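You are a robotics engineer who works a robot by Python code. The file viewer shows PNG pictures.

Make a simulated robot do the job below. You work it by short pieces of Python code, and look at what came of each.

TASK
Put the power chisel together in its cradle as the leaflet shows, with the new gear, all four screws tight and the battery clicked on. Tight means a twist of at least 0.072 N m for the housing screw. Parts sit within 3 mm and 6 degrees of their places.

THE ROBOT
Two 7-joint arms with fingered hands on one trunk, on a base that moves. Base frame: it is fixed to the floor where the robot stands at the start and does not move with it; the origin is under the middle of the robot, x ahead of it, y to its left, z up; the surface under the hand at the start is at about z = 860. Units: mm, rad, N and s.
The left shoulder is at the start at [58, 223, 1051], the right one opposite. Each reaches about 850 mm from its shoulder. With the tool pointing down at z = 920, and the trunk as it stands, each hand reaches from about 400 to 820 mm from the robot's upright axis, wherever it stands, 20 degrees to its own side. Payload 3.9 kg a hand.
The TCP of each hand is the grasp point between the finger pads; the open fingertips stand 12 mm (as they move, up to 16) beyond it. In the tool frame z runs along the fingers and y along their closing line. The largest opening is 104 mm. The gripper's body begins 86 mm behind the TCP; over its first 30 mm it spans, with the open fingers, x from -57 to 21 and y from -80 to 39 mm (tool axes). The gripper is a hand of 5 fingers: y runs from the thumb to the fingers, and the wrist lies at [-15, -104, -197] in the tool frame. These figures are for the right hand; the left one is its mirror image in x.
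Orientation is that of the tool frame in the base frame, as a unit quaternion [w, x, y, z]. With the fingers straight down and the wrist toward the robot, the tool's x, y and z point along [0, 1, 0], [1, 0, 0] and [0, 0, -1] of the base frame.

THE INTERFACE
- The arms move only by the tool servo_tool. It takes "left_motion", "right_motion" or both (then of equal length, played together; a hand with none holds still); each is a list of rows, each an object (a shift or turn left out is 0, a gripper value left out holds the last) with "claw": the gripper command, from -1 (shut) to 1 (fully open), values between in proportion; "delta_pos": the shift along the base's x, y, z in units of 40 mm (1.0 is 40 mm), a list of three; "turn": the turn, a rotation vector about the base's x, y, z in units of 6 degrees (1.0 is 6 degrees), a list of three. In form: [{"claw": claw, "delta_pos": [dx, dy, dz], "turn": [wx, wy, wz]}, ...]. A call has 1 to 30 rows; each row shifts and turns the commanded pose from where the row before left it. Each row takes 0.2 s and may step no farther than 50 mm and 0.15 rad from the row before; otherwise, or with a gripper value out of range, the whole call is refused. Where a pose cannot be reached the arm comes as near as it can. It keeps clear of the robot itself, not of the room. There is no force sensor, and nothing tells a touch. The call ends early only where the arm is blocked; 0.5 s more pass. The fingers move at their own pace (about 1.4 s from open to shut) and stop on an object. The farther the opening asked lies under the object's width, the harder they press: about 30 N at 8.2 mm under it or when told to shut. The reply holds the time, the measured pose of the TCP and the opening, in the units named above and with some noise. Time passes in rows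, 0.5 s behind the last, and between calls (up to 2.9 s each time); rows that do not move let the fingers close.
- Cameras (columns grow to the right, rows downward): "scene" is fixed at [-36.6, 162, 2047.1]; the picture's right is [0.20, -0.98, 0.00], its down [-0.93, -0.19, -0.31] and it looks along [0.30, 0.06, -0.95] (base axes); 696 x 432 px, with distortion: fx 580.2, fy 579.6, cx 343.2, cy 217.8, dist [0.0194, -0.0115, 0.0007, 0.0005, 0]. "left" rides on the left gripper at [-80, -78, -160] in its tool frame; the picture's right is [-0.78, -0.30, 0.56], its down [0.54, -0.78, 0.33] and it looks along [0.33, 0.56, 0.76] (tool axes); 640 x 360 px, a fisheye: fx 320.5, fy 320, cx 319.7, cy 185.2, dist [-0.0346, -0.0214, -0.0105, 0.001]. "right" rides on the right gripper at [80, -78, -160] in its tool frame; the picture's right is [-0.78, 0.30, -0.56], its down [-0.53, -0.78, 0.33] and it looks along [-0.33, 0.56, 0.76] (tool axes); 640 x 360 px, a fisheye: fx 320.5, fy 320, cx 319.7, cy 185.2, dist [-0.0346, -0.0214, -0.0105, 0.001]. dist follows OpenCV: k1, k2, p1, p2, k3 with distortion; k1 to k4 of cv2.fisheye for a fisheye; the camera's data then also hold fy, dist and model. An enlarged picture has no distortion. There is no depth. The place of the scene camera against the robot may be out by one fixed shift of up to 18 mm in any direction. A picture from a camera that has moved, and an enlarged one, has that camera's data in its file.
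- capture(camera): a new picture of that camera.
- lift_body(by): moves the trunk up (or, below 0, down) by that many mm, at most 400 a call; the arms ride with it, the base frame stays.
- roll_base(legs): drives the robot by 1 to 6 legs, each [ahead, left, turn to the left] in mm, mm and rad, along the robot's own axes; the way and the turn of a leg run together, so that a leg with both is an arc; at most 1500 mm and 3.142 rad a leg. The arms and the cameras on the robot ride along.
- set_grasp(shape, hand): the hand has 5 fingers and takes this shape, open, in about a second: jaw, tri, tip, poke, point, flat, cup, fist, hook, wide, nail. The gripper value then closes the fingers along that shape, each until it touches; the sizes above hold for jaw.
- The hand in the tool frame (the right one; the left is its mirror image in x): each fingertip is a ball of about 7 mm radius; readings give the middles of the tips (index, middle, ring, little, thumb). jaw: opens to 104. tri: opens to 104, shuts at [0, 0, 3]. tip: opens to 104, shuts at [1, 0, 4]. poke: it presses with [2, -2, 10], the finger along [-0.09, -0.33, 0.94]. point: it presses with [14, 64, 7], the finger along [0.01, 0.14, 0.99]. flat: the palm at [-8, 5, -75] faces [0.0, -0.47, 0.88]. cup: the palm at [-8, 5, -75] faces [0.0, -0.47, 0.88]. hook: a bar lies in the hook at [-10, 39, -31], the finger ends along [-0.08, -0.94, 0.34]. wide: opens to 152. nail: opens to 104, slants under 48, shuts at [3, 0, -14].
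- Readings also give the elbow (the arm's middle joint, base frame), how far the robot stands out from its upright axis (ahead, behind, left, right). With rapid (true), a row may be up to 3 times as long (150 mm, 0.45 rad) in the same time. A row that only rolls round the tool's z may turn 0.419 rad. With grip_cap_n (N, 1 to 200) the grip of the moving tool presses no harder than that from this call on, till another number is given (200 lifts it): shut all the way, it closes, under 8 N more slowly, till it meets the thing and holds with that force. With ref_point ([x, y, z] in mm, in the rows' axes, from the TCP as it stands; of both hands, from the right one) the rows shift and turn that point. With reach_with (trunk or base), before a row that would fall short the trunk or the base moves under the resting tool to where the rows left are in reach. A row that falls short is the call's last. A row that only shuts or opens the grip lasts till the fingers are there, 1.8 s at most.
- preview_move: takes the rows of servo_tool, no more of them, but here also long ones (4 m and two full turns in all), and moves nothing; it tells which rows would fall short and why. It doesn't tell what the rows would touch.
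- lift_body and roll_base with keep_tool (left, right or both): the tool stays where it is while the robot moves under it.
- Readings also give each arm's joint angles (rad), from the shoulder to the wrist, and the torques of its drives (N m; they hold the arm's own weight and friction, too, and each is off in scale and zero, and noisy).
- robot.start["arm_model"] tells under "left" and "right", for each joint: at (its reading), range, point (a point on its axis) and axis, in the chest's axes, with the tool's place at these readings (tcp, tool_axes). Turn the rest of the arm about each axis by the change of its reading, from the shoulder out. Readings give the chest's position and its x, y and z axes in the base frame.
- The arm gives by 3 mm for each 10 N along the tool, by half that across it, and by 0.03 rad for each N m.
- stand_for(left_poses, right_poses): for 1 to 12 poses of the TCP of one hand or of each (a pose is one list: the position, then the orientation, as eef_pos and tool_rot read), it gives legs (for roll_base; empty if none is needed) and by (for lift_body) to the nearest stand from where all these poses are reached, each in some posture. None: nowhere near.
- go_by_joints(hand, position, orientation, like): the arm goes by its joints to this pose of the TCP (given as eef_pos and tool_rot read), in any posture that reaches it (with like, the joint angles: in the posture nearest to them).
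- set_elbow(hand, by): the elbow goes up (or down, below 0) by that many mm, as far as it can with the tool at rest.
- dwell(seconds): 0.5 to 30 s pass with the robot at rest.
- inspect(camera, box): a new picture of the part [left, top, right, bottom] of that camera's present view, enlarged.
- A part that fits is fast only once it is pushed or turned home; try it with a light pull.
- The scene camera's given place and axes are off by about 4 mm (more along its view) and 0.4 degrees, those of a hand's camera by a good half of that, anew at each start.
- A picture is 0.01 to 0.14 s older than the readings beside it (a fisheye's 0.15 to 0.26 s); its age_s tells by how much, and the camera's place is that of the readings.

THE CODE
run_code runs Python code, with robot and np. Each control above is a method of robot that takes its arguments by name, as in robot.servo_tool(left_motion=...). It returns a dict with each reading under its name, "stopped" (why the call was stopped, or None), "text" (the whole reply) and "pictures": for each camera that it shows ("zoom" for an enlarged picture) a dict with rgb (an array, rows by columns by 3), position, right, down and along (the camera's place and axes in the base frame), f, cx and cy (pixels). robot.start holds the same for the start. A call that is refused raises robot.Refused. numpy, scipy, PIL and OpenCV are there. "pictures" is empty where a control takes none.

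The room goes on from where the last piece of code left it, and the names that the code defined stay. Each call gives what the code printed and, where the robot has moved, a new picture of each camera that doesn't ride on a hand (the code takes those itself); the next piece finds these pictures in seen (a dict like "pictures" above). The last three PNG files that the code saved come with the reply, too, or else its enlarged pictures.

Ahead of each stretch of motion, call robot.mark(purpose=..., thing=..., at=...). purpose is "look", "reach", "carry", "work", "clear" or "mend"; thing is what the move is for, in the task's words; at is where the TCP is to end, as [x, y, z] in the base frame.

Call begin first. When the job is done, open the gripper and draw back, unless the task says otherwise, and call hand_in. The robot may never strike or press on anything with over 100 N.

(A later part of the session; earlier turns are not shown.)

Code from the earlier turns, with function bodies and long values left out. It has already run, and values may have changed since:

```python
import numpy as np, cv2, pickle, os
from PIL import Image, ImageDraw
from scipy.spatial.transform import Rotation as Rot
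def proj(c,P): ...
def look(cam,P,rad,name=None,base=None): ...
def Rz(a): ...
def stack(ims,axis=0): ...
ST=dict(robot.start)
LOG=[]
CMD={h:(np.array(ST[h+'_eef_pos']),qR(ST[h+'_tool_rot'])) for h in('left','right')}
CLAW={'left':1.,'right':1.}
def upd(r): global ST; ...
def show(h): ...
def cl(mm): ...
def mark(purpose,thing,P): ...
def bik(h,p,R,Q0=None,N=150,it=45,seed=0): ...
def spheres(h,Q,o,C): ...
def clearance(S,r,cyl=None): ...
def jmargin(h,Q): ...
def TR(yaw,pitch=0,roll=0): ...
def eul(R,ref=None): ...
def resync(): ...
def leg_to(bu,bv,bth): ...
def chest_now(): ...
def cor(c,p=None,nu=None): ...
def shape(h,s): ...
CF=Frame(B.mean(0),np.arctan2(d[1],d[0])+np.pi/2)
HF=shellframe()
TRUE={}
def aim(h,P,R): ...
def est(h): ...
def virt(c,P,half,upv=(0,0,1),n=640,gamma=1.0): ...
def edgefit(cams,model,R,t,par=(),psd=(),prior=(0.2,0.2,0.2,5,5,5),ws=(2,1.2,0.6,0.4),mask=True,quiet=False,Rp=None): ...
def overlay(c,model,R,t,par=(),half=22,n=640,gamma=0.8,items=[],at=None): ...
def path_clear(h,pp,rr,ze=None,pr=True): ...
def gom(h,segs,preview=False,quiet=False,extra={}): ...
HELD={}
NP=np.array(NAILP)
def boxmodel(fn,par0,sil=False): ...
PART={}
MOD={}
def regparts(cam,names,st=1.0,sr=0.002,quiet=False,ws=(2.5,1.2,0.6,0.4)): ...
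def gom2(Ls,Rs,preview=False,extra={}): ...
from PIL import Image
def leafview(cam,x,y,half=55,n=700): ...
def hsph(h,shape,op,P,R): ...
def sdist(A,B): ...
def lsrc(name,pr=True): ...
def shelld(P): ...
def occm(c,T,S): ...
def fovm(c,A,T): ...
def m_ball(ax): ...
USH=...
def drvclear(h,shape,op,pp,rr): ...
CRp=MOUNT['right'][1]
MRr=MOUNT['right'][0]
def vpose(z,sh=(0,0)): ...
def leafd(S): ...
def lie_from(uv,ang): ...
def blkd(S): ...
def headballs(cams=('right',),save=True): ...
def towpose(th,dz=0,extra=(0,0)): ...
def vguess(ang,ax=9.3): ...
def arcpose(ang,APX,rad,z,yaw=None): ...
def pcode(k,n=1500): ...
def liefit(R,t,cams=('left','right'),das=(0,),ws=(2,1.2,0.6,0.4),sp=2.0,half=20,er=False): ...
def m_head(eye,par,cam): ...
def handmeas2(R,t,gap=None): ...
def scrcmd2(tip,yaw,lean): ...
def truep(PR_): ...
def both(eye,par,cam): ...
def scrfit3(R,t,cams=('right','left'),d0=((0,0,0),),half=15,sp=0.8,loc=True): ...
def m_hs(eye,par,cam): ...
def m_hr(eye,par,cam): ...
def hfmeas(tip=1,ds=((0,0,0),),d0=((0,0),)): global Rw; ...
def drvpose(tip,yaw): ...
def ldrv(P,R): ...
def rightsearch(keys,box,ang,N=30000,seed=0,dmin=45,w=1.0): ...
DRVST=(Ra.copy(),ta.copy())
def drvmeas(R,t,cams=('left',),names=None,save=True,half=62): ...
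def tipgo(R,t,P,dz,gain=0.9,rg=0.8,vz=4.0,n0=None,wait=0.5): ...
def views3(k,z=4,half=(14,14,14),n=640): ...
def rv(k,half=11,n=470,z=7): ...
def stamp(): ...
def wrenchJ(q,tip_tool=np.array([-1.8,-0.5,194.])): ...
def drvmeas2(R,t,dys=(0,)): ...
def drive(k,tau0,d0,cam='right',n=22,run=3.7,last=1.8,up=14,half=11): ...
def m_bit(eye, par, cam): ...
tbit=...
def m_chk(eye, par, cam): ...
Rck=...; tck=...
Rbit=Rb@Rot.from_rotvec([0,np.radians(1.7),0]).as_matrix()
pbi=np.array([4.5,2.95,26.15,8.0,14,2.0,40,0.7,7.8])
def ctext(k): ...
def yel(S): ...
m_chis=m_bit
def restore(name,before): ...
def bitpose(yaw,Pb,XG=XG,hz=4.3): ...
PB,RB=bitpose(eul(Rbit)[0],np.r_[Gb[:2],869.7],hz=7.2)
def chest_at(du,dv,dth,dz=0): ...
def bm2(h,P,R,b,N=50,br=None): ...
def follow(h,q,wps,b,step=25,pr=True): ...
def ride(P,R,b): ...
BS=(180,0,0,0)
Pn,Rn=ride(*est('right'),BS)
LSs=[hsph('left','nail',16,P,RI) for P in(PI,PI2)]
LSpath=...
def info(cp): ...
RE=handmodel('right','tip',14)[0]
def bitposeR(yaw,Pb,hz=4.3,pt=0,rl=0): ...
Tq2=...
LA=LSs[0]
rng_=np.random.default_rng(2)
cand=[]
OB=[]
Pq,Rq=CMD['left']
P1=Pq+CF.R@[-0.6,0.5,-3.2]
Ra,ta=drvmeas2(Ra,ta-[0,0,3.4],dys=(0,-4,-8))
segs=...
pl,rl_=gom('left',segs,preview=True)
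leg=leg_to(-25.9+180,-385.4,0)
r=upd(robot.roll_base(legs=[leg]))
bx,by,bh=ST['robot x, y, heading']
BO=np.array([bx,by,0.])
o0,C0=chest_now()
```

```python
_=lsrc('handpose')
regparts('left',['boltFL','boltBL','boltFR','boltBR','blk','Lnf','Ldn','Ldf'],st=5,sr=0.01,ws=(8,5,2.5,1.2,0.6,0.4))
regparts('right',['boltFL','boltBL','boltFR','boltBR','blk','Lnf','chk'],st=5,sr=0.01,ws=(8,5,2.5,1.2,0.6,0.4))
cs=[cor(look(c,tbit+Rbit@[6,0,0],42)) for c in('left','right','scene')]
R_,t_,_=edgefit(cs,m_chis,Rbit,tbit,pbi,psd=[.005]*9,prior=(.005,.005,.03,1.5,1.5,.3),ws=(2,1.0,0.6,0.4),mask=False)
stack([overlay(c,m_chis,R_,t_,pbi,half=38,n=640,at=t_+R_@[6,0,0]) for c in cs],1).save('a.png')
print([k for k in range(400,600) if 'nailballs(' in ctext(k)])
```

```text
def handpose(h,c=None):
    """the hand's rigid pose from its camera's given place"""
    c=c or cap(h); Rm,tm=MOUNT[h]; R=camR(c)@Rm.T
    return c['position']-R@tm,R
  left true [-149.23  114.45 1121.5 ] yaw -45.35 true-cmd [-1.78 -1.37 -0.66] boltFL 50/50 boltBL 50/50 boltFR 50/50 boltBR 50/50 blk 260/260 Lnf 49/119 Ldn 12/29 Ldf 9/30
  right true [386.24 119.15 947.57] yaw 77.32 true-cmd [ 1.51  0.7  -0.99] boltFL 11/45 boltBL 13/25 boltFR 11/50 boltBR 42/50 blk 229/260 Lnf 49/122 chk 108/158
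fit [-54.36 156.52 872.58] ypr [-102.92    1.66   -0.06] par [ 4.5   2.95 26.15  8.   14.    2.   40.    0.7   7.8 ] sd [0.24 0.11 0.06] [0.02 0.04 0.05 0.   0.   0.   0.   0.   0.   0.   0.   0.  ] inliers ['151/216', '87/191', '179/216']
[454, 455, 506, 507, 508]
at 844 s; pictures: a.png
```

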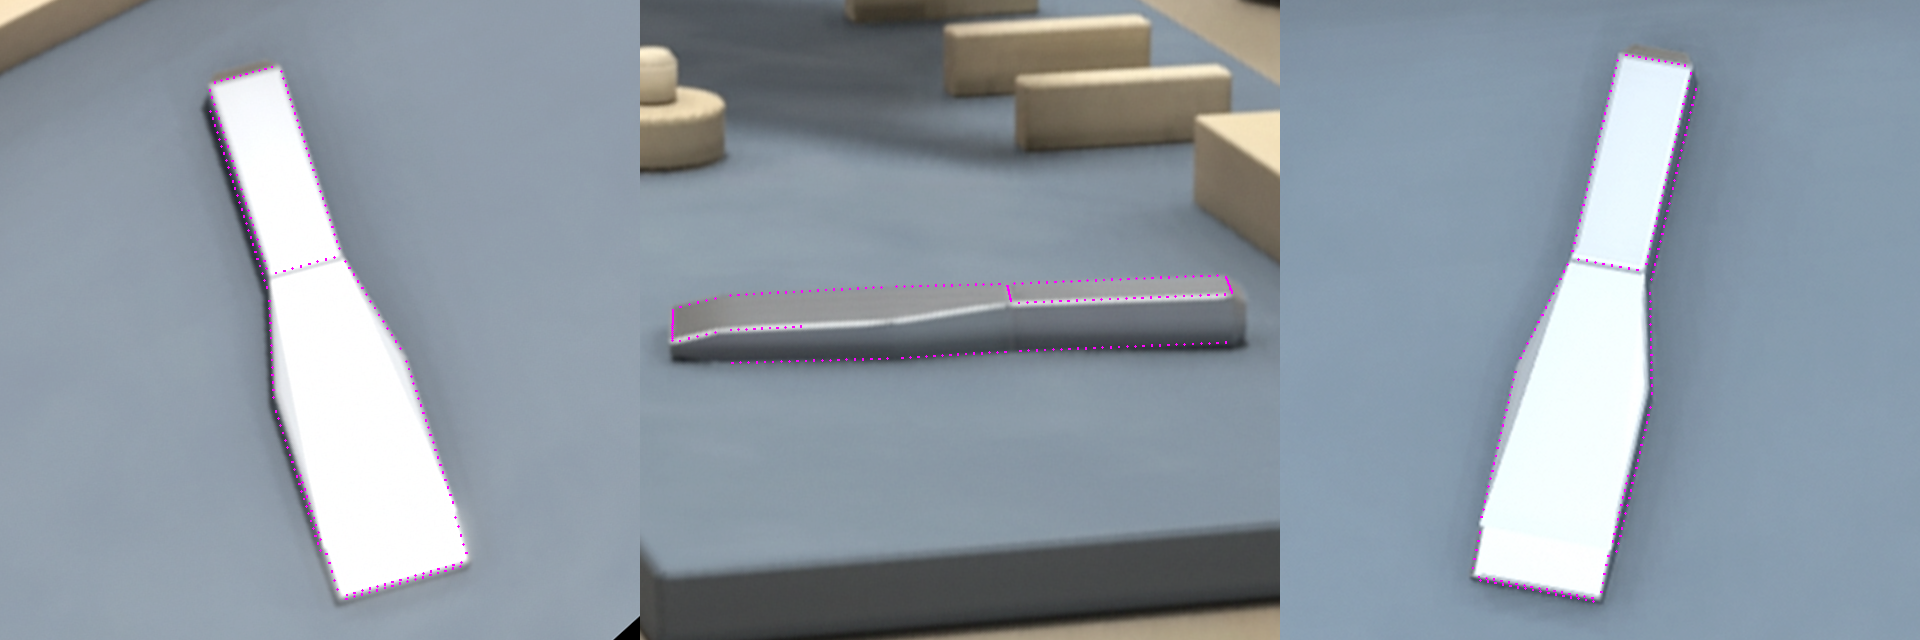

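```python
Rbit,tbit=R_,t_; PART['bit']=(Rbit,tbit,pbi)
for k in(453,454,455,456,457,505,506,507,508,509,510): pcode(k,900)
SEATV={c:cor(look(c,HF.w([-58,0,925]),45)) for c in('left','right','scene')}
stack([Image.fromarray(virt(SEATV[c],HF.w([-58,0,925]),42,n=900,gamma=0.7,upv=(0,0,1) if c!='scene' else CF.R[:,1])['rgb']) for c in('left','scene')],1).save('a.png')
Image.fromarray(virt(SEATV['right'],HF.w([-58,0,925]),42,n=900,gamma=0.7)['rgb']).save('b.png')
```

```text
# code453
mark('mend','screw',pl[-1])
gom('left',Ls,quiet=True)
settle()
TRUE['left']=(np.zeros(3),np.eye(3))
base=cap('left')
print([k for k in NMall if inview(cor(base),PART[k][1],1.9)],ST['left_elbow'],ST['left_opening'],ST['left_fingertips'][0],ST['left_fingertips'][4])
regparts('left',['blk'])
regparts('right',['blk'])
C_=GP+[0,0,3]
cs=[cor(look(c,C_,32)) for c in('left','right')]
stack([overlay(c,m_any,*LIE,[0],half=26,n=900,at=C_,gamma=0.7) for c in cs],1).save('a.png')
f_(base,540).save('b.png')
# code454
PART['lie']=(*LIE,[0])
MOD['lie']=m_any
Bs,A_=nailballs()
# code455
Pq,Rq=CMD['left']
e=3.1*A_[:,1]-1.5*A_[:,0]
R2=rz(-1.5,Rq)
P2=Pq+Rq@NP-R2@NP+e
gom('left',[([(P2-[0,0,1.5],R2)],dict(n=1)),([(P2-[0,0,6.6],R2)],dict(n=2))],quiet=True)
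settle()
Bs,A_=nailballs()
# code456
r=upd(robot.servo_tool(left_motion=[{'claw':-1.0}],grip_cap_n=5))
CLAW['left']=-1.0
print(ST['time'],ST['left_opening'],ST['left_fingertips'][0],ST['left_fingertips'][4])
Ia=stack([Image.fromarray(vlook(c,GP+[0,0,2],18,n=620,gamma=0.7)['rgb']) for c in('left','right')],1)
Pq,Rq=CMD['left']
mark('carry','screw',Pq+[0,0,16])
gom('left',[([(Pq+[0,0,16],Rq)],dict(n=2,ease=False))],quiet=True)
settle()
print(ST['time'],ST['left_opening'],ST['left_fingertips'][0],ST['left_fingertips'][4])
regparts('left',['blk','boltBR'])
Ib=stack([Image.fromarray(vlook(c,GP+[0,0,15],22,n=620,gamma=0.7)['rgb']) for c in('left','right')],1)
stack([Ia,Ib],0).save('a.png')
# code457
regparts('right',['blk','Lhf','boltBL'])
C_=GP+[0,0,15]
vs=[virt(cor(look(c,C_,25)),C_,22,n=620,gamma=0.7) for c in('left','right')]
Hh=tri([(vs[0],np.array([440,1098-620.])),(vs[1],np.array([868-620,1088-620.]))])[0]
pe_,Re_=est('left')
Tp=pe_+Re_@np.array([-3.5,-1.5,-9.8])
axs=(Hh-Tp)/np.linalg.norm(Hh-Tp)
print(CF.l(Hh),np.linalg.norm(Hh-Tp))
Rn_,tn_=anyfit(Rot.align_vectors([axs],[[0,0,1]])[0].as_matrix(),Hh,starts=((0,0),(5,0),(-5,0),(0,5),(0,-5)))
# code505
Ls=[([(Pl,Rl)],dict(n=9)),([(CF.w([-70,180,1000]),TR(-22,4,-22)),(CF.w([35,197,935]),TR(-35,1,-4)),(PLp+[0,0,33],RLp),(PLp+[0,0,12],RLp)],dict(vmax=28))]
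mark('mend','housing screw',PLp+[0,0,12])
gom2(Ls,Rs)
settle()
TRUE['left']=(np.zeros(3),np.eye(3))
TRUE['right']=(np.zeros(3),np.eye(3))
bl=cap('left')
br=cap('right')
print([k for k in NMall+['blk'] if inview(cor(bl),PART[k][1],1.9)],[k for k in NMall+['blk'] if inview(cor(br),PART[k][1],1.9)])
stack([f_(bl,500),f_(br,500)],1).save('b.png')
regparts('left',['blk'])
regparts('right',['blk','Lhf','boltBL','boltBR'])
C_=GP+[0,0,3]
cs=[cor(look(c,C_,36)) for c in('left','right')]
stack([overlay(c,m_any,*LIE,[0],half=30,n=900,at=C_,gamma=0.7) for c in cs],1).save('a.png')
# code506
regparts('left',['blk','boltBR'])
LIE=liefit(*lie_from((75.4,192.5),-38),cams=('left',),das=(-5,0,5),ws=(3,2,1.2,0.6,0.4))
PART['lie']=(*LIE,[0])
Bs,A_=nailballs(names=('blk',))
# code507
Pq,Rq=CMD['left']
e=1.6*A_[:,1]-0.5*A_[:,0]
P2=Pq+e
mark('reach','housing screw',P2-[0,0,10.2])
gom('left',[([(P2-[0,0,3],Rq)],dict(n=1)),([(P2-[0,0,10.2],Rq)],dict(n=3))])
settle()
Bs,A_=nailballs()
show('left')
# code508
Pq,Rq=CMD['left']
P2=Pq-1.4*A_[:,0]+0.3*A_[:,1]-[0,0,1.0]
gom('left',[([(P2,Rq)],dict(n=1))])
settle()
Bs,A_=nailballs()
show('left')
# code509
r=upd(robot.servo_tool(left_motion=[{'claw':-1.0}],grip_cap_n=5))
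CLAW['left']=-1.0
print(ST['time'],ST['left_opening'],ST['left_fingertips'][0],ST['left_fingertips'][4])
GP=LIE[1]-14.5*LIE[0][:,2]
Ia=stack([Image.fromarray(vlook(c,GP+[0,0,2],20,n=620,gamma=0.7)['rgb']) for c in('left','right')],1)
Pq,Rq=CMD['left']
mark('carry','housing screw',Pq+[0,0,18])
gom('left',[([(Pq+[0,0,18],Rq)],dict(n=3,ease=False))],quiet=True)
settle()
print(ST['time'],ST['left_opening'],ST['left_fingertips'][0],ST['left_fingertips'][4])
regparts('left',['blk','boltBR'])
regparts('right',['blk','Lhf','boltBL'])
C_=GP+[0,0,17]
vs=[virt(cor(look(c,C_,26)),C_,22,n=620,gamma=0.7) for c in('left','right')]
stack([Ia,stack([Image.fromarray(v['rgb']) for v in vs],1)],0).save('a.png')
# code510
Hh=tri([(vs[0],np.array([428,1090-620.])),(vs[1],np.array([862-620,1058-620.]))])[0]
pe_,Re_=est('left')
Tp=pe_+Re_@np.array([-3.5,-2.0,-9.8])
axs=(Hh-Tp)/np.linalg.norm(Hh-Tp)
print(CF.l(Hh),np.linalg.norm(Hh-Tp))
Rn_,tn_=anyfit(Rot.align_vectors([axs],[[0,0,1]])[0].as_matrix(),Hh,starts=((0,0),(5,0),(-5,0),(0,5),(0,-5)))
settle(1.0)
regparts('left',['blk','boltBR'],quiet=True)
regparts('right',['blk','Lhf','boltBL'],quiet=True)
Rn_,tn_=anyfit(Rn_,tn_)
hold('left',Rn_,tn_)
print(ST['left_fingertips'][0],ST['left_fingertips'][4])
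print('old',HL,axL)
at 844 s; pictures: a.png, b.png
```

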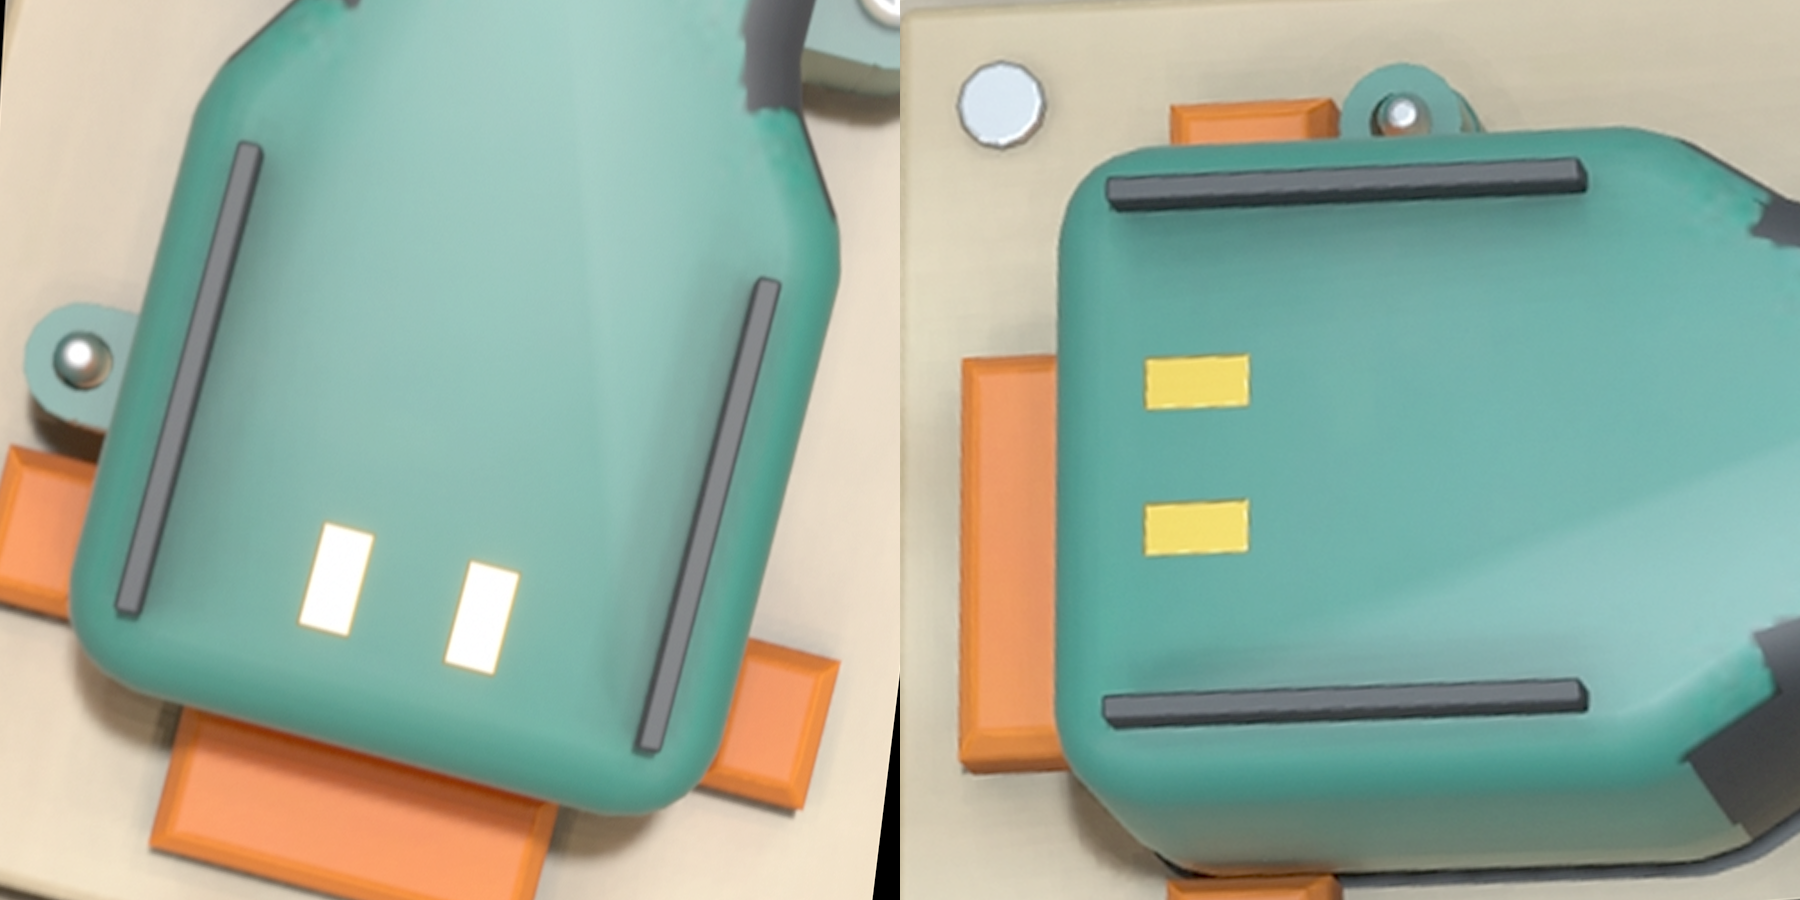

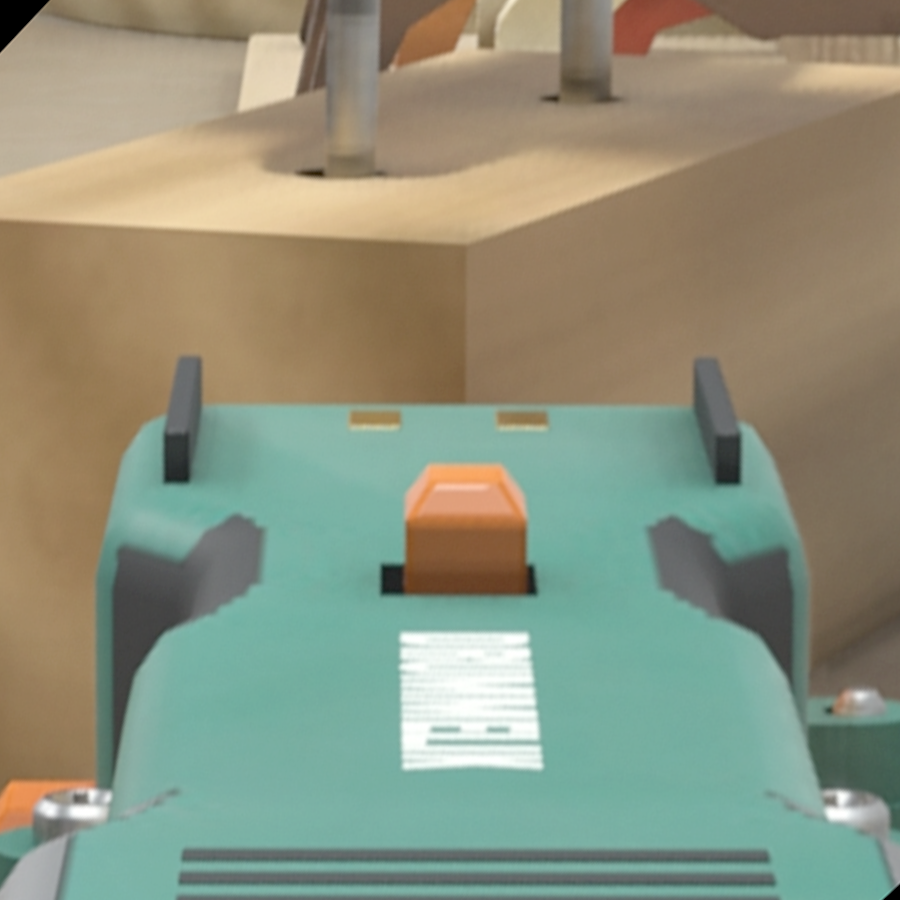

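```python
def railb(p): 
    L,Y_,w,h=p; return [(np.array([-L,s*Y_-w,0]),np.array([L,s*Y_+w,h])) for s in(-1,1)]
prl=np.array([22,24.3,1.0,4.5]); m_rail=boxmodel(railb,prl)
Rrl,trl,prl=edgefit(list(SEATV.values()),m_rail,HF.R,HF.w([-58,0,925.4]),prl,psd=[.5,.5,.2,.8],prior=(.005,.005,.02,1.5,1.5,.4),ws=(1.5,0.9,0.5,0.35),mask=False)
print(HF.l(trl),eul(Rrl,HF.R)); PART['rail']=(Rrl,trl,prl); MOD['rail']=m_rail
stack([overlay(c,m_rail,Rrl,trl,prl,half=36,n=640) for c in SEATV.values()],1).save('a.png')
LV=leafview('scene',0.893,0.165,half=42,n=1680); LV.crop((0,600,1680,1200)).save('b.png')
for k in('boltFL','boltBL','boltFR','boltBR'): print(k,CF.l(PART[k][1]))
for k in USH: print(k,CF.l(USH[k]))
```

```text
fit [-124.03   -0.32  925.3 ] ypr [-0.13 -0.13  0.29] par [22.43 24.77  1.07  5.44] sd [0.14 0.16 0.05] [0.06 0.01 0.09 0.06 0.02 0.01 0.13] inliers ['190/336', '214/343', '340/348']
[-57.89  -0.02 925.3 ] [-0.09 -0.13  0.29]
boltFL [-166.82  -47.12  879.24]
boltBL [-166.79   47.12  879.25]
boltFR [166.76 -47.13 879.26]
boltBR [166.84  47.13 879.24]
hn [-66.15 -32.86 900.18]
hf [-66.25  31.28 900.11]
nn [131.23 -28.05 900.  ]
nf [131.14  27.11 899.94]
at 844 s; pictures: a.png, b.png
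```

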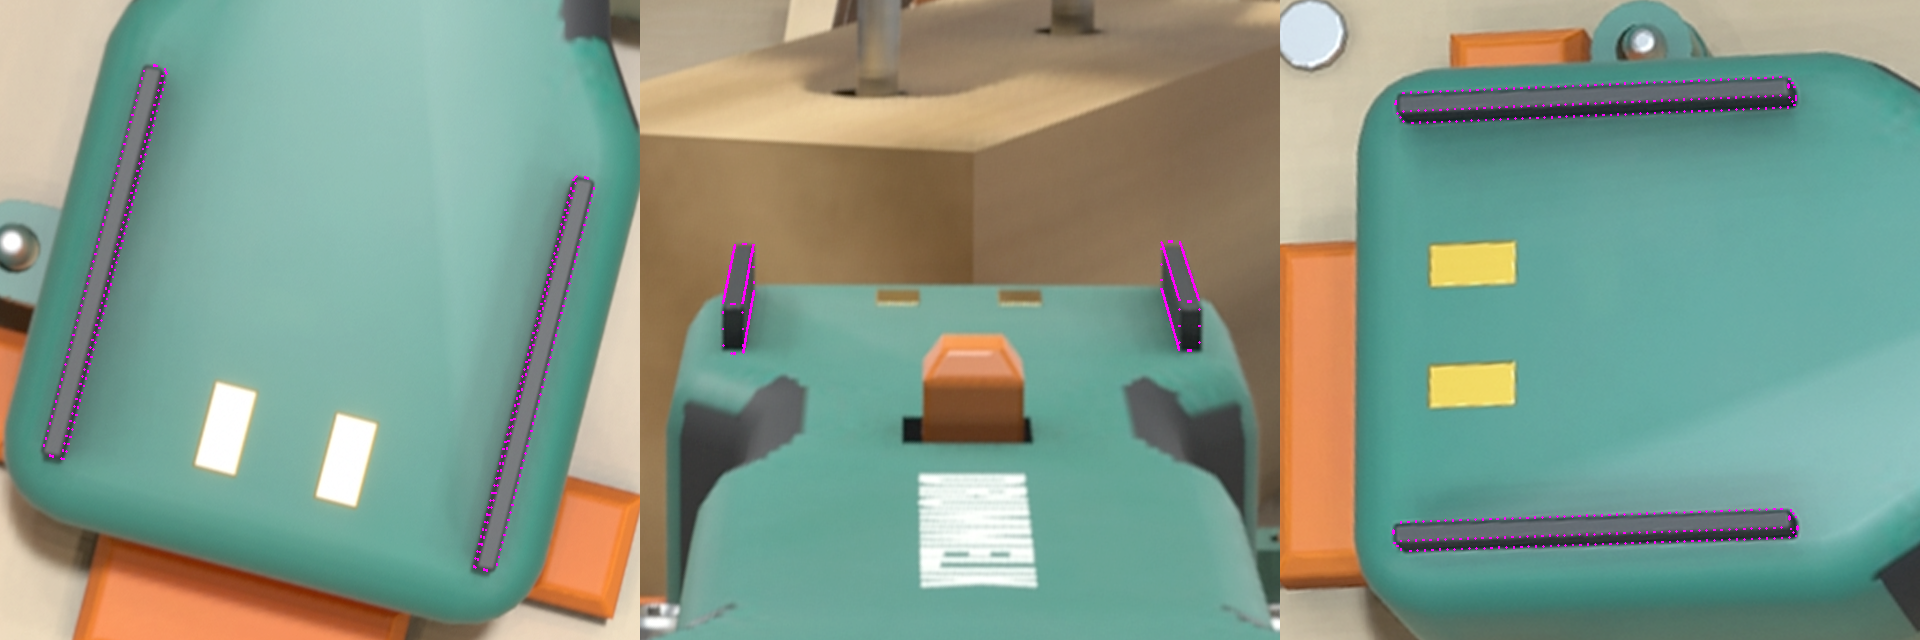

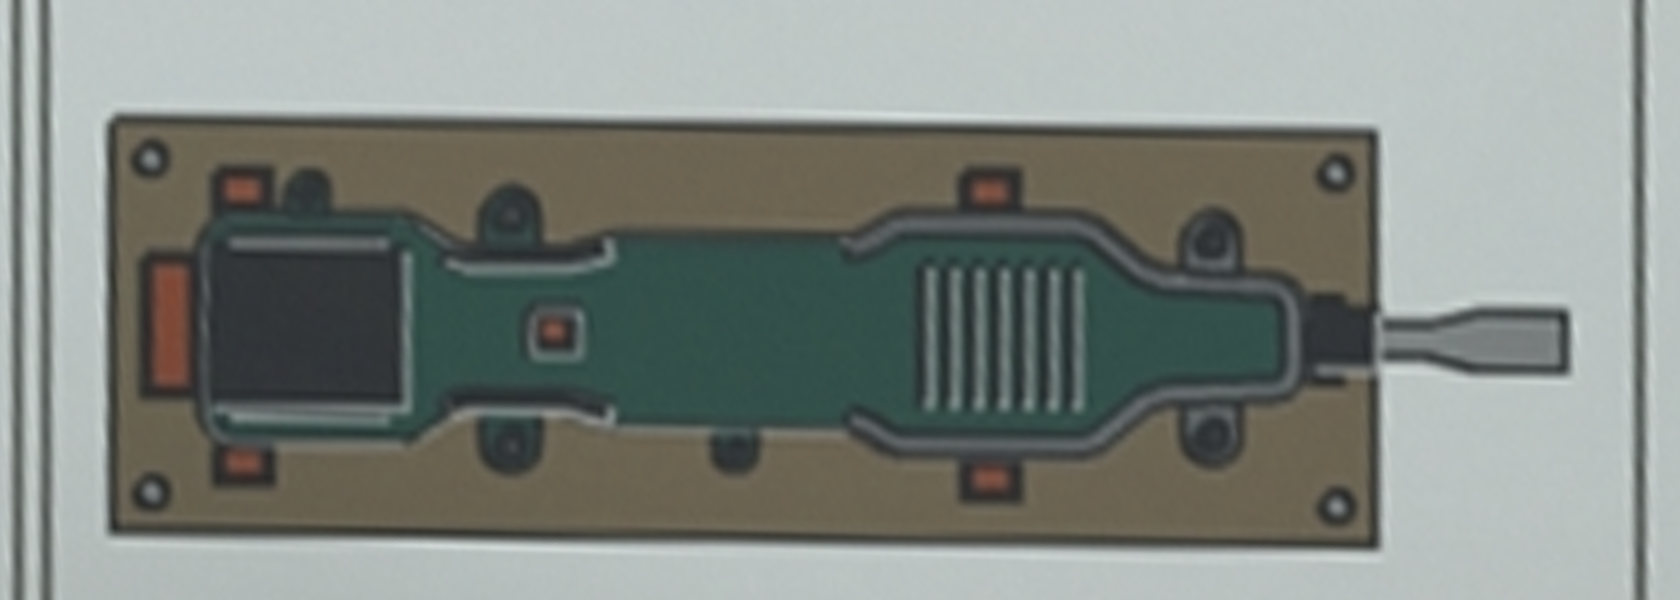

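```python
XG=19.0; Gb=tbit+Rbit@[XG,0,0]
PB,RB=bitpose(eul(Rbit)[0],np.r_[Gb[:2],869.7],hz=7.2); print(CF.l(PB))
PO3,RO3=CF.w([308,113,944]),TR(64,-32,-21)
cp=PO3+RO3@CRp; print('cam',CF.l(cp),occm(cp,Tq2,LA).round(0),fovm(cp,RO3@MRr,Tq2).min(),'bit fov',fovm(cp,RO3@MRr,Gb[None]), sdist(hsph('right','tip',14,PO3,RO3),LSpath))
Ls=[([aim('left',CF.w([-88,135,1010]),TR(-80)),aim('left',PB+[0,0,50],TR(-100)),aim('left',PB+[0,0,10],RB)],dict(vmax=28,claw=cl(27)))]
Rs=[([aim('right',PO3,RO3)],dict(n=8))]
(pl,rl_),(pr_,rr_)=gom2(Ls,Rs,preview=True)
ol=path_clear('left',pl,rl_); or_=path_clear('right',pr_,rr_)
_=lsrc('worst_clear'); _=lsrc('worst1')
```

```text
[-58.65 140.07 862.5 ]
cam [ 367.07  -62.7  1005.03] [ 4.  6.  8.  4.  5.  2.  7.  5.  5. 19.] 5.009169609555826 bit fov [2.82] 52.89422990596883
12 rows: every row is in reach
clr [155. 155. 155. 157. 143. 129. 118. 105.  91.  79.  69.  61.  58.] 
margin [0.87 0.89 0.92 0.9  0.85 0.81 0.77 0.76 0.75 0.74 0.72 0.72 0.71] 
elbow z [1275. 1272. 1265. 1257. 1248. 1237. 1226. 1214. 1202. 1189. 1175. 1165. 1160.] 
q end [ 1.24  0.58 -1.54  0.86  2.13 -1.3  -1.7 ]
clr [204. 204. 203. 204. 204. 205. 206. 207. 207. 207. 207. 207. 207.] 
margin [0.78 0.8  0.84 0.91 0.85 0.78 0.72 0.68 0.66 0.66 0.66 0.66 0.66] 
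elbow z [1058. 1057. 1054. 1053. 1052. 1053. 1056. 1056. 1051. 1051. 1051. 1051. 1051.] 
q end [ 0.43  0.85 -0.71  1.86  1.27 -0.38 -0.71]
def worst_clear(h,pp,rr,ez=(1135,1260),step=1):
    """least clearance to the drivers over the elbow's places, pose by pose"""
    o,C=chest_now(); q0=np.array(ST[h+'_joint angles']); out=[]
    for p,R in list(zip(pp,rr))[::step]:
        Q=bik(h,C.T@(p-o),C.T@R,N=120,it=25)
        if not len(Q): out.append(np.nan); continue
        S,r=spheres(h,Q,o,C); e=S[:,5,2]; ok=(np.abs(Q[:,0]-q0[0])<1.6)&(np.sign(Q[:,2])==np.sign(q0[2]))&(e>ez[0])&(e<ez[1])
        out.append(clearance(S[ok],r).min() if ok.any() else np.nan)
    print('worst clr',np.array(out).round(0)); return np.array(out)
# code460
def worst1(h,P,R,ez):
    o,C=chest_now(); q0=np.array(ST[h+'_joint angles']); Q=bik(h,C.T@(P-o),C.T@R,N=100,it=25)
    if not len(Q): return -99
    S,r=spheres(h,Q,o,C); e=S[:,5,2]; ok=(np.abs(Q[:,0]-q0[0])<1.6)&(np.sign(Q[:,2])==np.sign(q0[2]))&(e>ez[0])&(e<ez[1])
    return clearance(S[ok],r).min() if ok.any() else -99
at 844 s; pictures: scene
```

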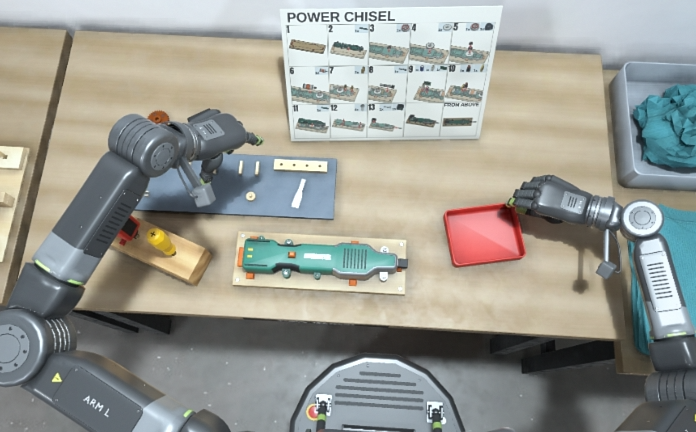

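```python
Q=bik('left',C0.T@(PB-o0),C0.T@RB,N=300,it=30); S,r=spheres('left',Q,o0,C0); c=clearance(S,r); e=S[:,5]; ok=Q[:,4]>0
o=np.argsort(Q[ok][:,2]); 
for i in o[::max(1,len(o)//14)]: print(Q[ok][i].round(2),e[ok][i].round(0),round(c[ok][i]),round(float(jmargin('left',Q[ok][i])),2))
S=hsph('right','tip',14,PO3,RO3); print((S[:,2]-S[:,3]).min())
for L_ in LOG:
    if L_['left_eef_pos'][2]<900 and 'left_elbow' in L_ and L_['time']>100: globals().setdefault('_el',[]).append((round(L_['time']),np.round(L_['left_joint angles'],1).tolist(),round(L_['left_elbow'][2])))
for x in _el[::max(1,len(_el)//12)]: print(x)
```

```text
[ 1.51  0.48 -2.33  0.84  2.86 -1.11 -1.97] [-193.  -76. 1221.] 97 0.0
[ 1.35  0.56 -1.86  0.84  2.4  -1.2  -1.8 ] [-214.  -93. 1183.] 71 0.46
[ 1.11  0.56 -1.25  0.84  1.9  -1.38 -1.68] [-213. -111. 1130.] 43 0.62
[ 1.05  0.53 -1.08  0.84  1.76 -1.45 -1.66] [-207. -116. 1115.] 41 0.56
[ 0.96  0.48 -0.81  0.84  1.53 -1.55 -1.65] [-194. -121. 1092.] 46 0.46
[ 0.89  0.4  -0.55  0.84  1.31 -1.65 -1.67] [-175. -124. 1073.] 59 0.35
[ 0.88  0.38 -0.48  0.84  1.25 -1.68 -1.68] [-169. -125. 1069.] 64 0.33
[ 0.84  0.3  -0.26  0.84  1.03 -1.77 -1.72] [-147. -125. 1057.] 80 0.24
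[ 0.83  0.13  0.13  0.84  0.62 -1.9  -1.84] [-102. -120. 1048.] 97 0.11
[ 0.99 -0.14  0.91  0.84  2.86  1.96  0.94] [ -24.  -93. 1083.] 97 0.0
[ 1.15 -0.22  1.35  0.84  2.4   1.87  0.76] [  -4.  -76. 1123.] 97 0.14
[ 1.27 -0.23  1.66  0.84  2.1   1.76  0.68] [  -1.  -64. 1155.] 97 0.17
[ 1.35 -0.21  1.85  0.84  1.93  1.69  0.65] [  -5.  -58. 1174.] 97 0.19
[ 1.44 -0.17  2.12  0.84  1.68  1.58  0.62] [ -17.  -51. 1200.] 97 0.23
[ 1.48 -0.14  2.23  0.84  1.57  1.53  0.62] [ -24.  -49. 1210.] 97 0.26
[ 1.58 -0.04  2.57  0.84  1.25  1.39  0.64] [ -52.  -45. 1236.] 97 0.0
925.9410073587189
(117, [1.5, 0.6, -2.0, 1.4, 0.9, -1.4, 1.9], 1223)
(139, [1.4, 0.3, -1.8, 0.8, 1.2, -1.7, 2.2], 1183)
(152, [1.5, 0.2, -2.0, 1.9, 0.6, -0.9, 1.1], 1227)
(164, [1.4, 0.4, -2.0, 0.8, 1.6, -1.7, 2.6], 1198)
(314, [1.5, 0.6, -2.0, 1.3, 1.1, -0.9, 1.0], 1233)
(337, [1.1, 0.9, -1.2, 1.0, 2.0, -1.2, -1.8], 1155)
(357, [1.4, 0.5, -1.7, 1.5, 0.8, -1.6, 1.8], 1184)
(376, [1.3, 0.9, -1.5, 1.0, 2.1, -1.3, -1.7], 1187)
(396, [1.4, 0.5, -1.8, 1.5, 0.8, -0.9, 0.8], 1195)
(446, [1.4, 0.6, -1.8, 0.8, 1.8, -0.5, 0.2], 1189)
(666, [1.4, 0.3, -1.9, 1.3, 1.0, -0.6, 0.7], 1176)
(710, [1.3, 0.0, -1.8, 1.0, 1.2, -0.6, 0.5], 1165)
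(714, [1.3, 0.0, -1.8, 0.9, 1.2, -0.6, 0.5], 1158)
at 844 s; pictures: none, as the robot has not moved
```

```python
mark('reach','bit',PB); gom2(Ls,Rs)
def bitballs(ref=None,save='a.png'):
    regparts('left',['blk','boltBL','boltBR','Lhf','Ldf','rail']); regparts('right',['blk','boltBR','boltFR','Lnf','chk'],quiet=True)
    pe_,Re_=est('left'); F=np.array(ST['left_fingertips']); cs=[cor(look(c,pe_+Re_@NP,44)) for c in('left','right')]; Bs=[]; AX=([0,-1,0.1],[0,1,0.1])
    R,t=(Rbit,tbit) if ref is None else ref
    for nm,f,ax,r in zip(('index','thumb'),(F[0],F[4]),AX,(7.0,7.8)):
        _,tb,_=edgefit(cs[:1],m_ball(Re_@np.array(ax)),np.eye(3),pe_+Re_@f,[r],psd=[.01],prior=(1e-5,1e-5,1e-5,1.0,1.0,0.3),ws=(2.5,1.5,0.8),mask=False,quiet=True); Bs.append(tb)
        print('  ',nm,'in bit axes',R.T@(tb-t),'by reading',R.T@(pe_+Re_@f-t),'over mat %.2f'%(tb[2]-869.7),'read',f)
    ims=[]
    for c in cs:
        v=virt(c,(Bs[0]+Bs[1])/2,40,n=950,gamma=0.7); I=Image.fromarray(v['rgb']); d=ImageDraw.Draw(I)
        for tb,ax,r in zip(Bs,AX,(7.0,7.8)):
            for x,y_ in proj(v,m_ball(Re_@np.array(ax))(c['position']-tb,[r],'')[0]['P']+tb): d.ellipse([x-1,y_-1,x+1,y_+1],fill=(255,0,255))
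        for e in m_chis(R.T@(c['position']-t),pbi,c['cam']):
            for x,y_ in proj(v,e['P']@R.T+t): d.ellipse([x-1,y_-1,x+1,y_+1],fill=(255,0,255))
        ims.append(I)
    stack(ims,1).save(save); return Bs
Bs=bitballs()
```

```text
left t 847.1 uvz [-59.22 139.5  872.  ] yaw -103.06 err [-2.36 -1.94 -1.16] [-0.11 -0.04 -0.14] open 27.0 nail stopped None
   q [ 1.24  0.6  -1.53  0.9   2.12 -1.29 -1.68] tau [17.1   2.74  4.43  0.78  0.63 -0.21  0.  ] elbow [-223. -104. 1159.]
   tips [[-2.2, 21.5, -14.5], [9.2, -3.8, -47.0], [25.5, -7.6, -54.8], [37.0, -7.8, -61.7], [-2.5, -20.4, -15.0]]
right t 847.1 uvz [307.11 113.71 945.6 ] yaw 64.51 err [0.63 1.41 0.61] [0.12 0.05 0.22] open 13.9 tip stopped None
   q [ 0.42  0.85 -0.7   1.86  1.29 -0.39 -0.73] tau [9.41 7.39 5.95 3.84 0.19 1.   0.1 ] elbow [ 626. -272. 1050.]
   tips [[-0.1, 13.8, 4.6], [-8.6, -3.5, -47.3], [-25.0, -7.1, -55.0], [-34.9, -7.9, -63.3], [-0.7, -15.8, 3.6]]
  left true [-57.67 139.68 872.84] yaw -102.88 true-cmd [-0.8  -1.76 -0.32] blk 113/136 boltBL 5/9 Lhf 41/94 Ldf 9/19 rail 65/177
   index in bit axes [19.55 21.46 15.27] by reading [18.97 22.01 15.35] over mat 17.56 read [ -2.2  21.5 -14.5]
   thumb in bit axes [ 18.87 -20.35  15.68] by reading [ 19.29 -19.89  15.77] over mat 18.04 read [ -2.5 -20.4 -15. ]
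at 847 s; pictures: scene, a.png
```

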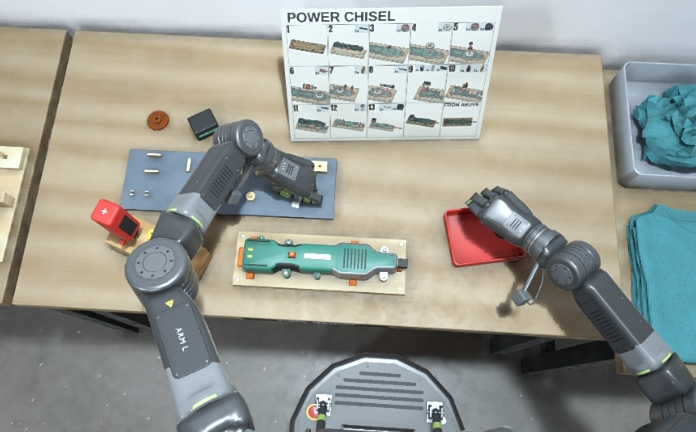

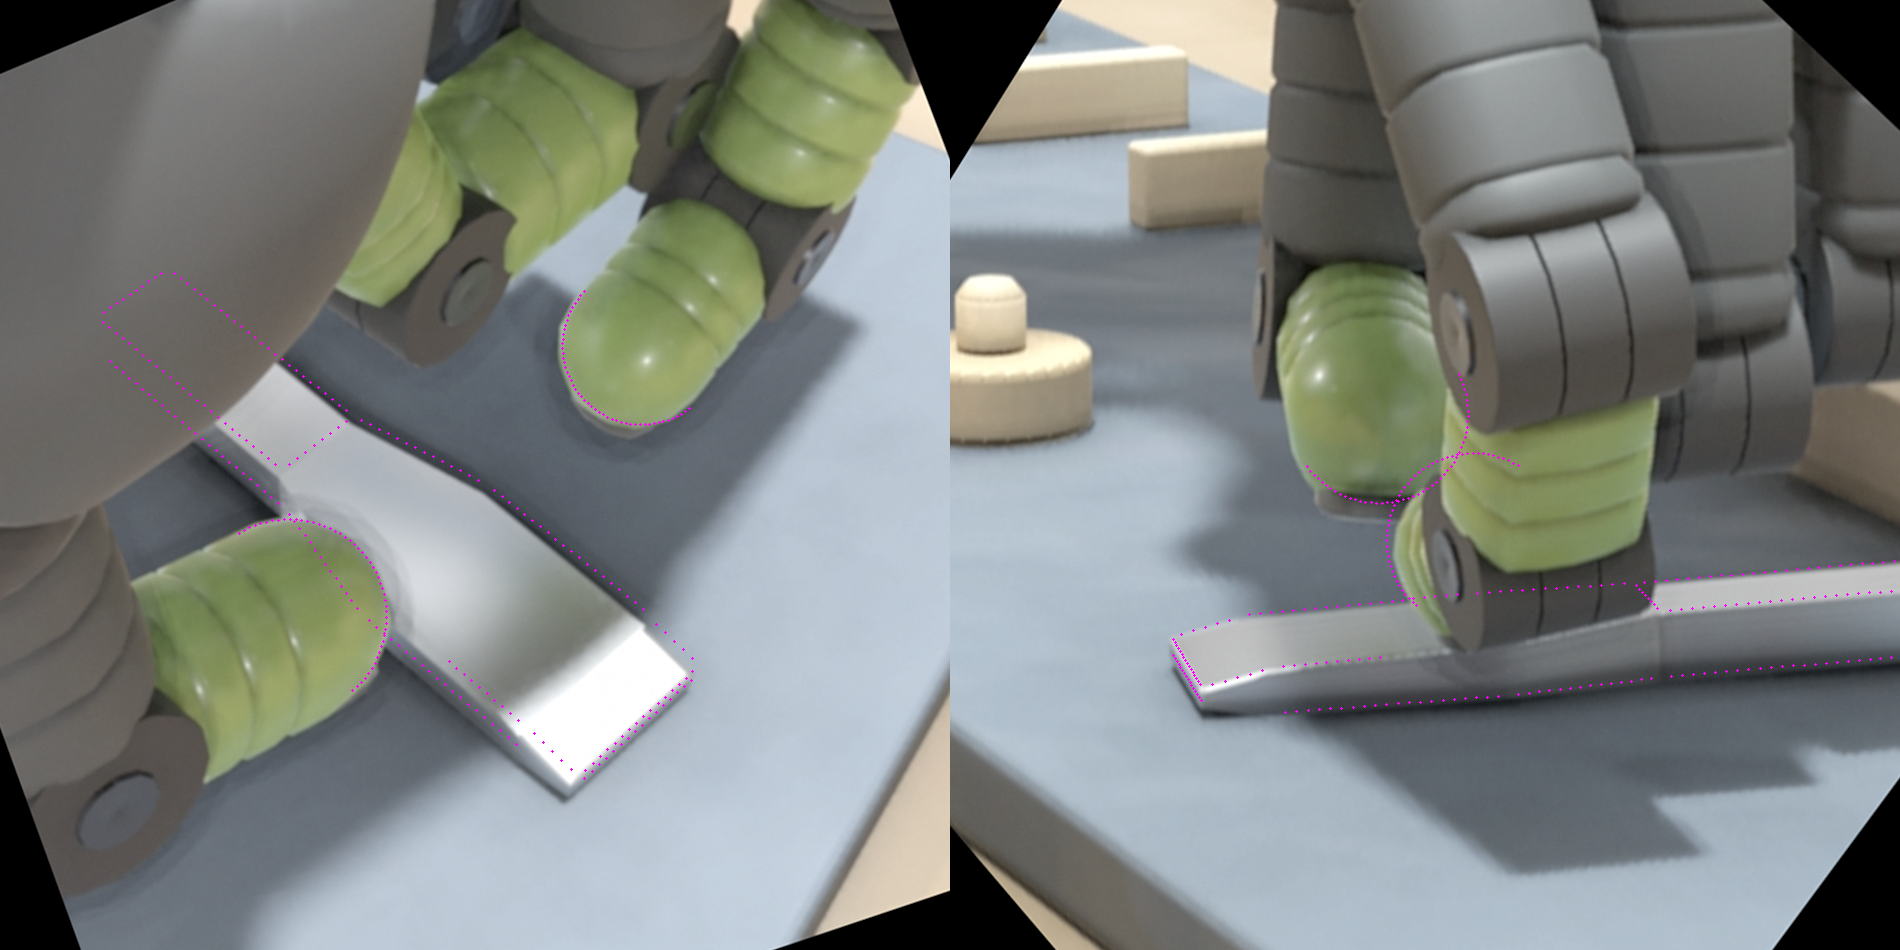

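```python
Pq,Rq=CMD['left']; P2=Pq-1.1*Rbit[:,1]*[1,1,0]
gom('left',[([(P2-[0,0,3],Rq)],dict(n=1)),([(P2-[0,0,10.6],Rq)],dict(n=3))])
Bs=bitballs()
```

```text
left t 848.2 uvz [-59.76 138.57 862.5 ] yaw -103.06 err [-1.82 -3.12 -0.06] [-0.   -0.06 -0.14] open 27.0 nail stopped None
   q [ 1.22  0.59 -1.52  0.87  2.12 -1.29 -1.7 ] tau [15.55  1.94  3.78  0.36  0.43 -0.21 -0.08] elbow [-226. -104. 1156.]
   tips [[-2.8, 20.5, -13.7], [9.2, -3.8, -47.0], [25.5, -7.6, -54.8], [37.0, -7.8, -61.7], [-2.5, -20.4, -15.0]]
  left true [-59.07 138.94 863.02] yaw -102.91 true-cmd [-1.13 -2.75  0.46] blk 129/141 boltBL 18/50 boltBR 50/50 Lhf 71/116 Ldf 1/30 rail 205/348
   index in bit axes [20.52 20.76  4.82] by reading [20.86 19.84  4.77] over mat 7.09 read [ -2.8  20.5 -13.7]
   thumb in bit axes [ 20.26 -21.86   5.92] by reading [ 20.53 -21.06   6.  ] over mat 8.24 read [ -2.5 -20.4 -15. ]
at 848 s; pictures: scene, a.png
```

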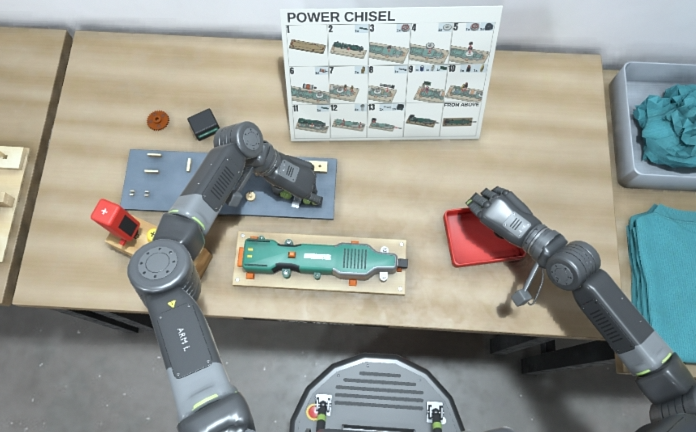

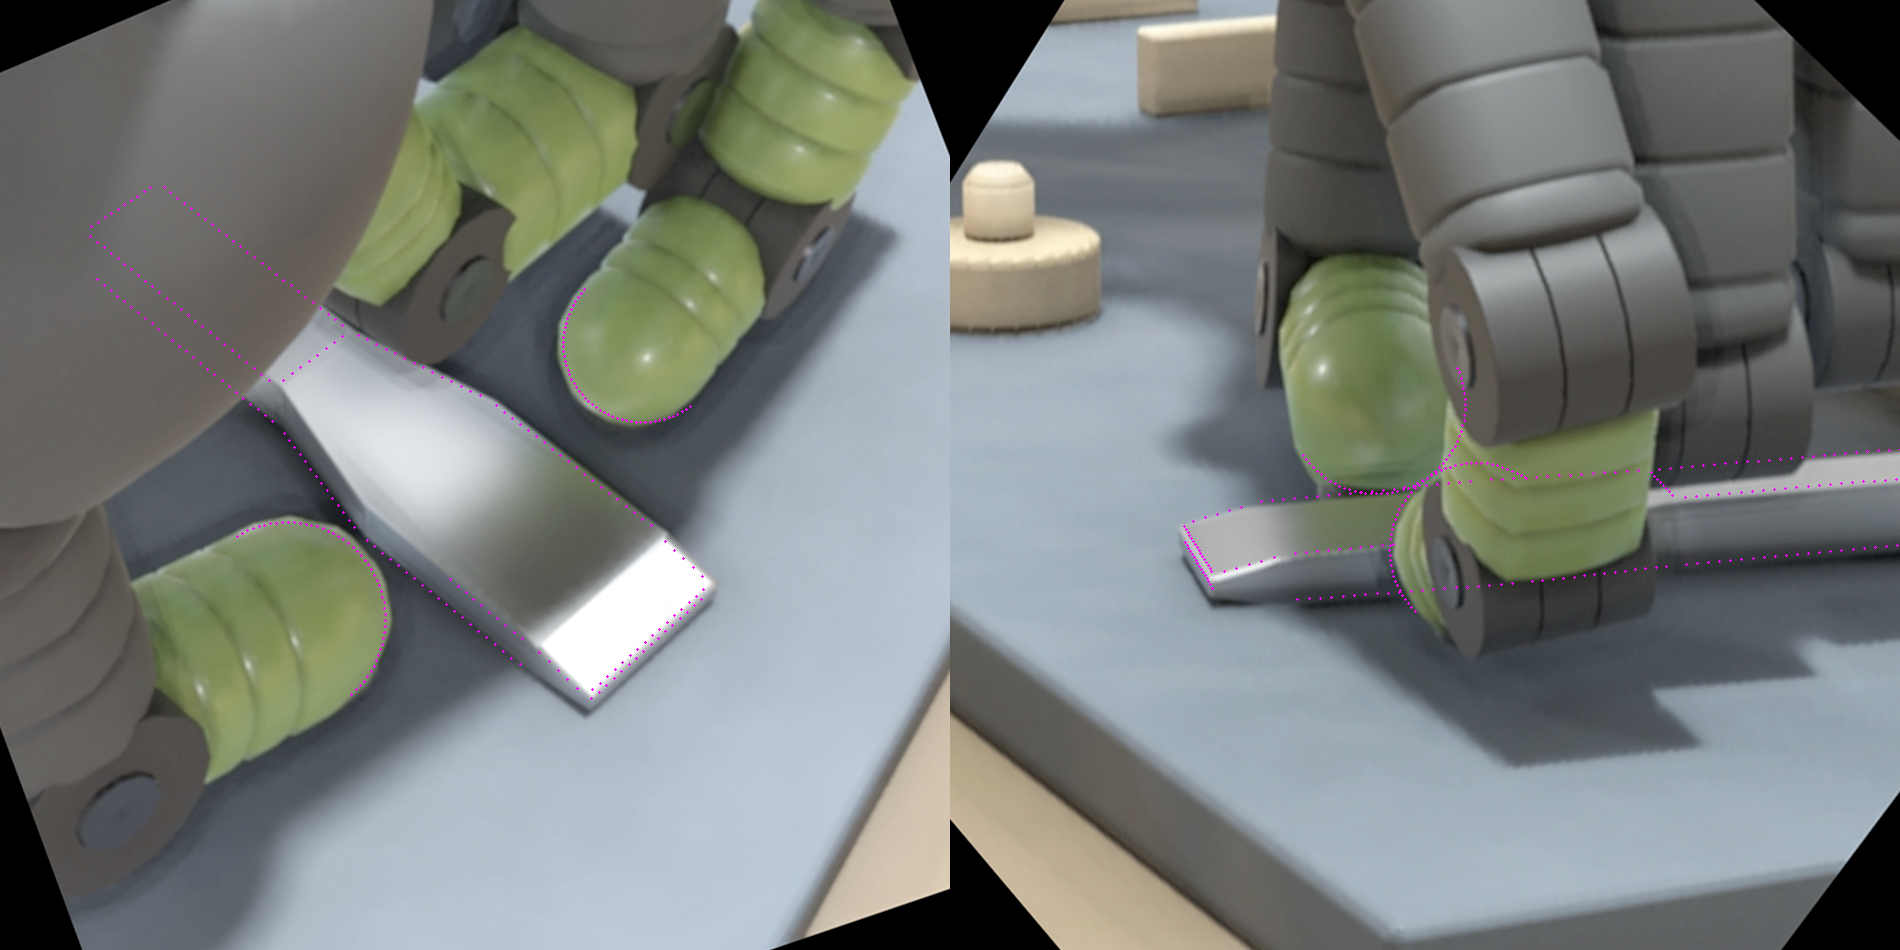

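```python
Pq,Rq=CMD['left']; d=(-1.2*Rbit[:,0]+0.3*Rbit[:,1])*[1,1,0]-[0,0,0.9]
r=upd(robot.servo_tool(left_motion=[{'delta_pos':(d/40).tolist()},{'claw':-1.0}],grip_cap_n=5)); CMD['left']=(Pq+d,Rq); CLAW['left']=-1.0; show('left')
Bs=bitballs()
```

```text
left t 849.2 uvz [-58.54 140.01 863.  ] yaw -103.06 err [-1.17 -2.78  1.34] [-0.   -0.06 -0.14] open 14.7 nail stopped None
   q [ 1.22  0.58 -1.52  0.86  2.12 -1.29 -1.7 ] tau [15.4   3.23  3.25  0.15  0.13 -0.2  -0.09] elbow [-222. -104. 1155.]
   tips [[-3.0, 12.7, -14.1], [9.2, -3.8, -47.0], [25.5, -7.6, -54.8], [37.0, -7.8, -61.7], [-1.2, -15.3, -15.3]]
  left true [-57.53 140.04 862.43] yaw -102.88 true-cmd [-0.15 -2.74  0.78] blk 128/140 boltBL 17/50 boltBR 50/50 Lhf 75/115 Ldf 1/29 rail 204/345
   index in bit axes [19.81 16.27  4.71] by reading [19.64 13.28  4.56] over mat 7.00 read [ -3.   12.7 -14.1]
   thumb in bit axes [ 18.71 -15.36   5.56] by reading [ 17.82 -14.73   5.63] over mat 7.92 read [ -1.2 -15.3 -15.3]
at 849 s; pictures: scene, a.png
```

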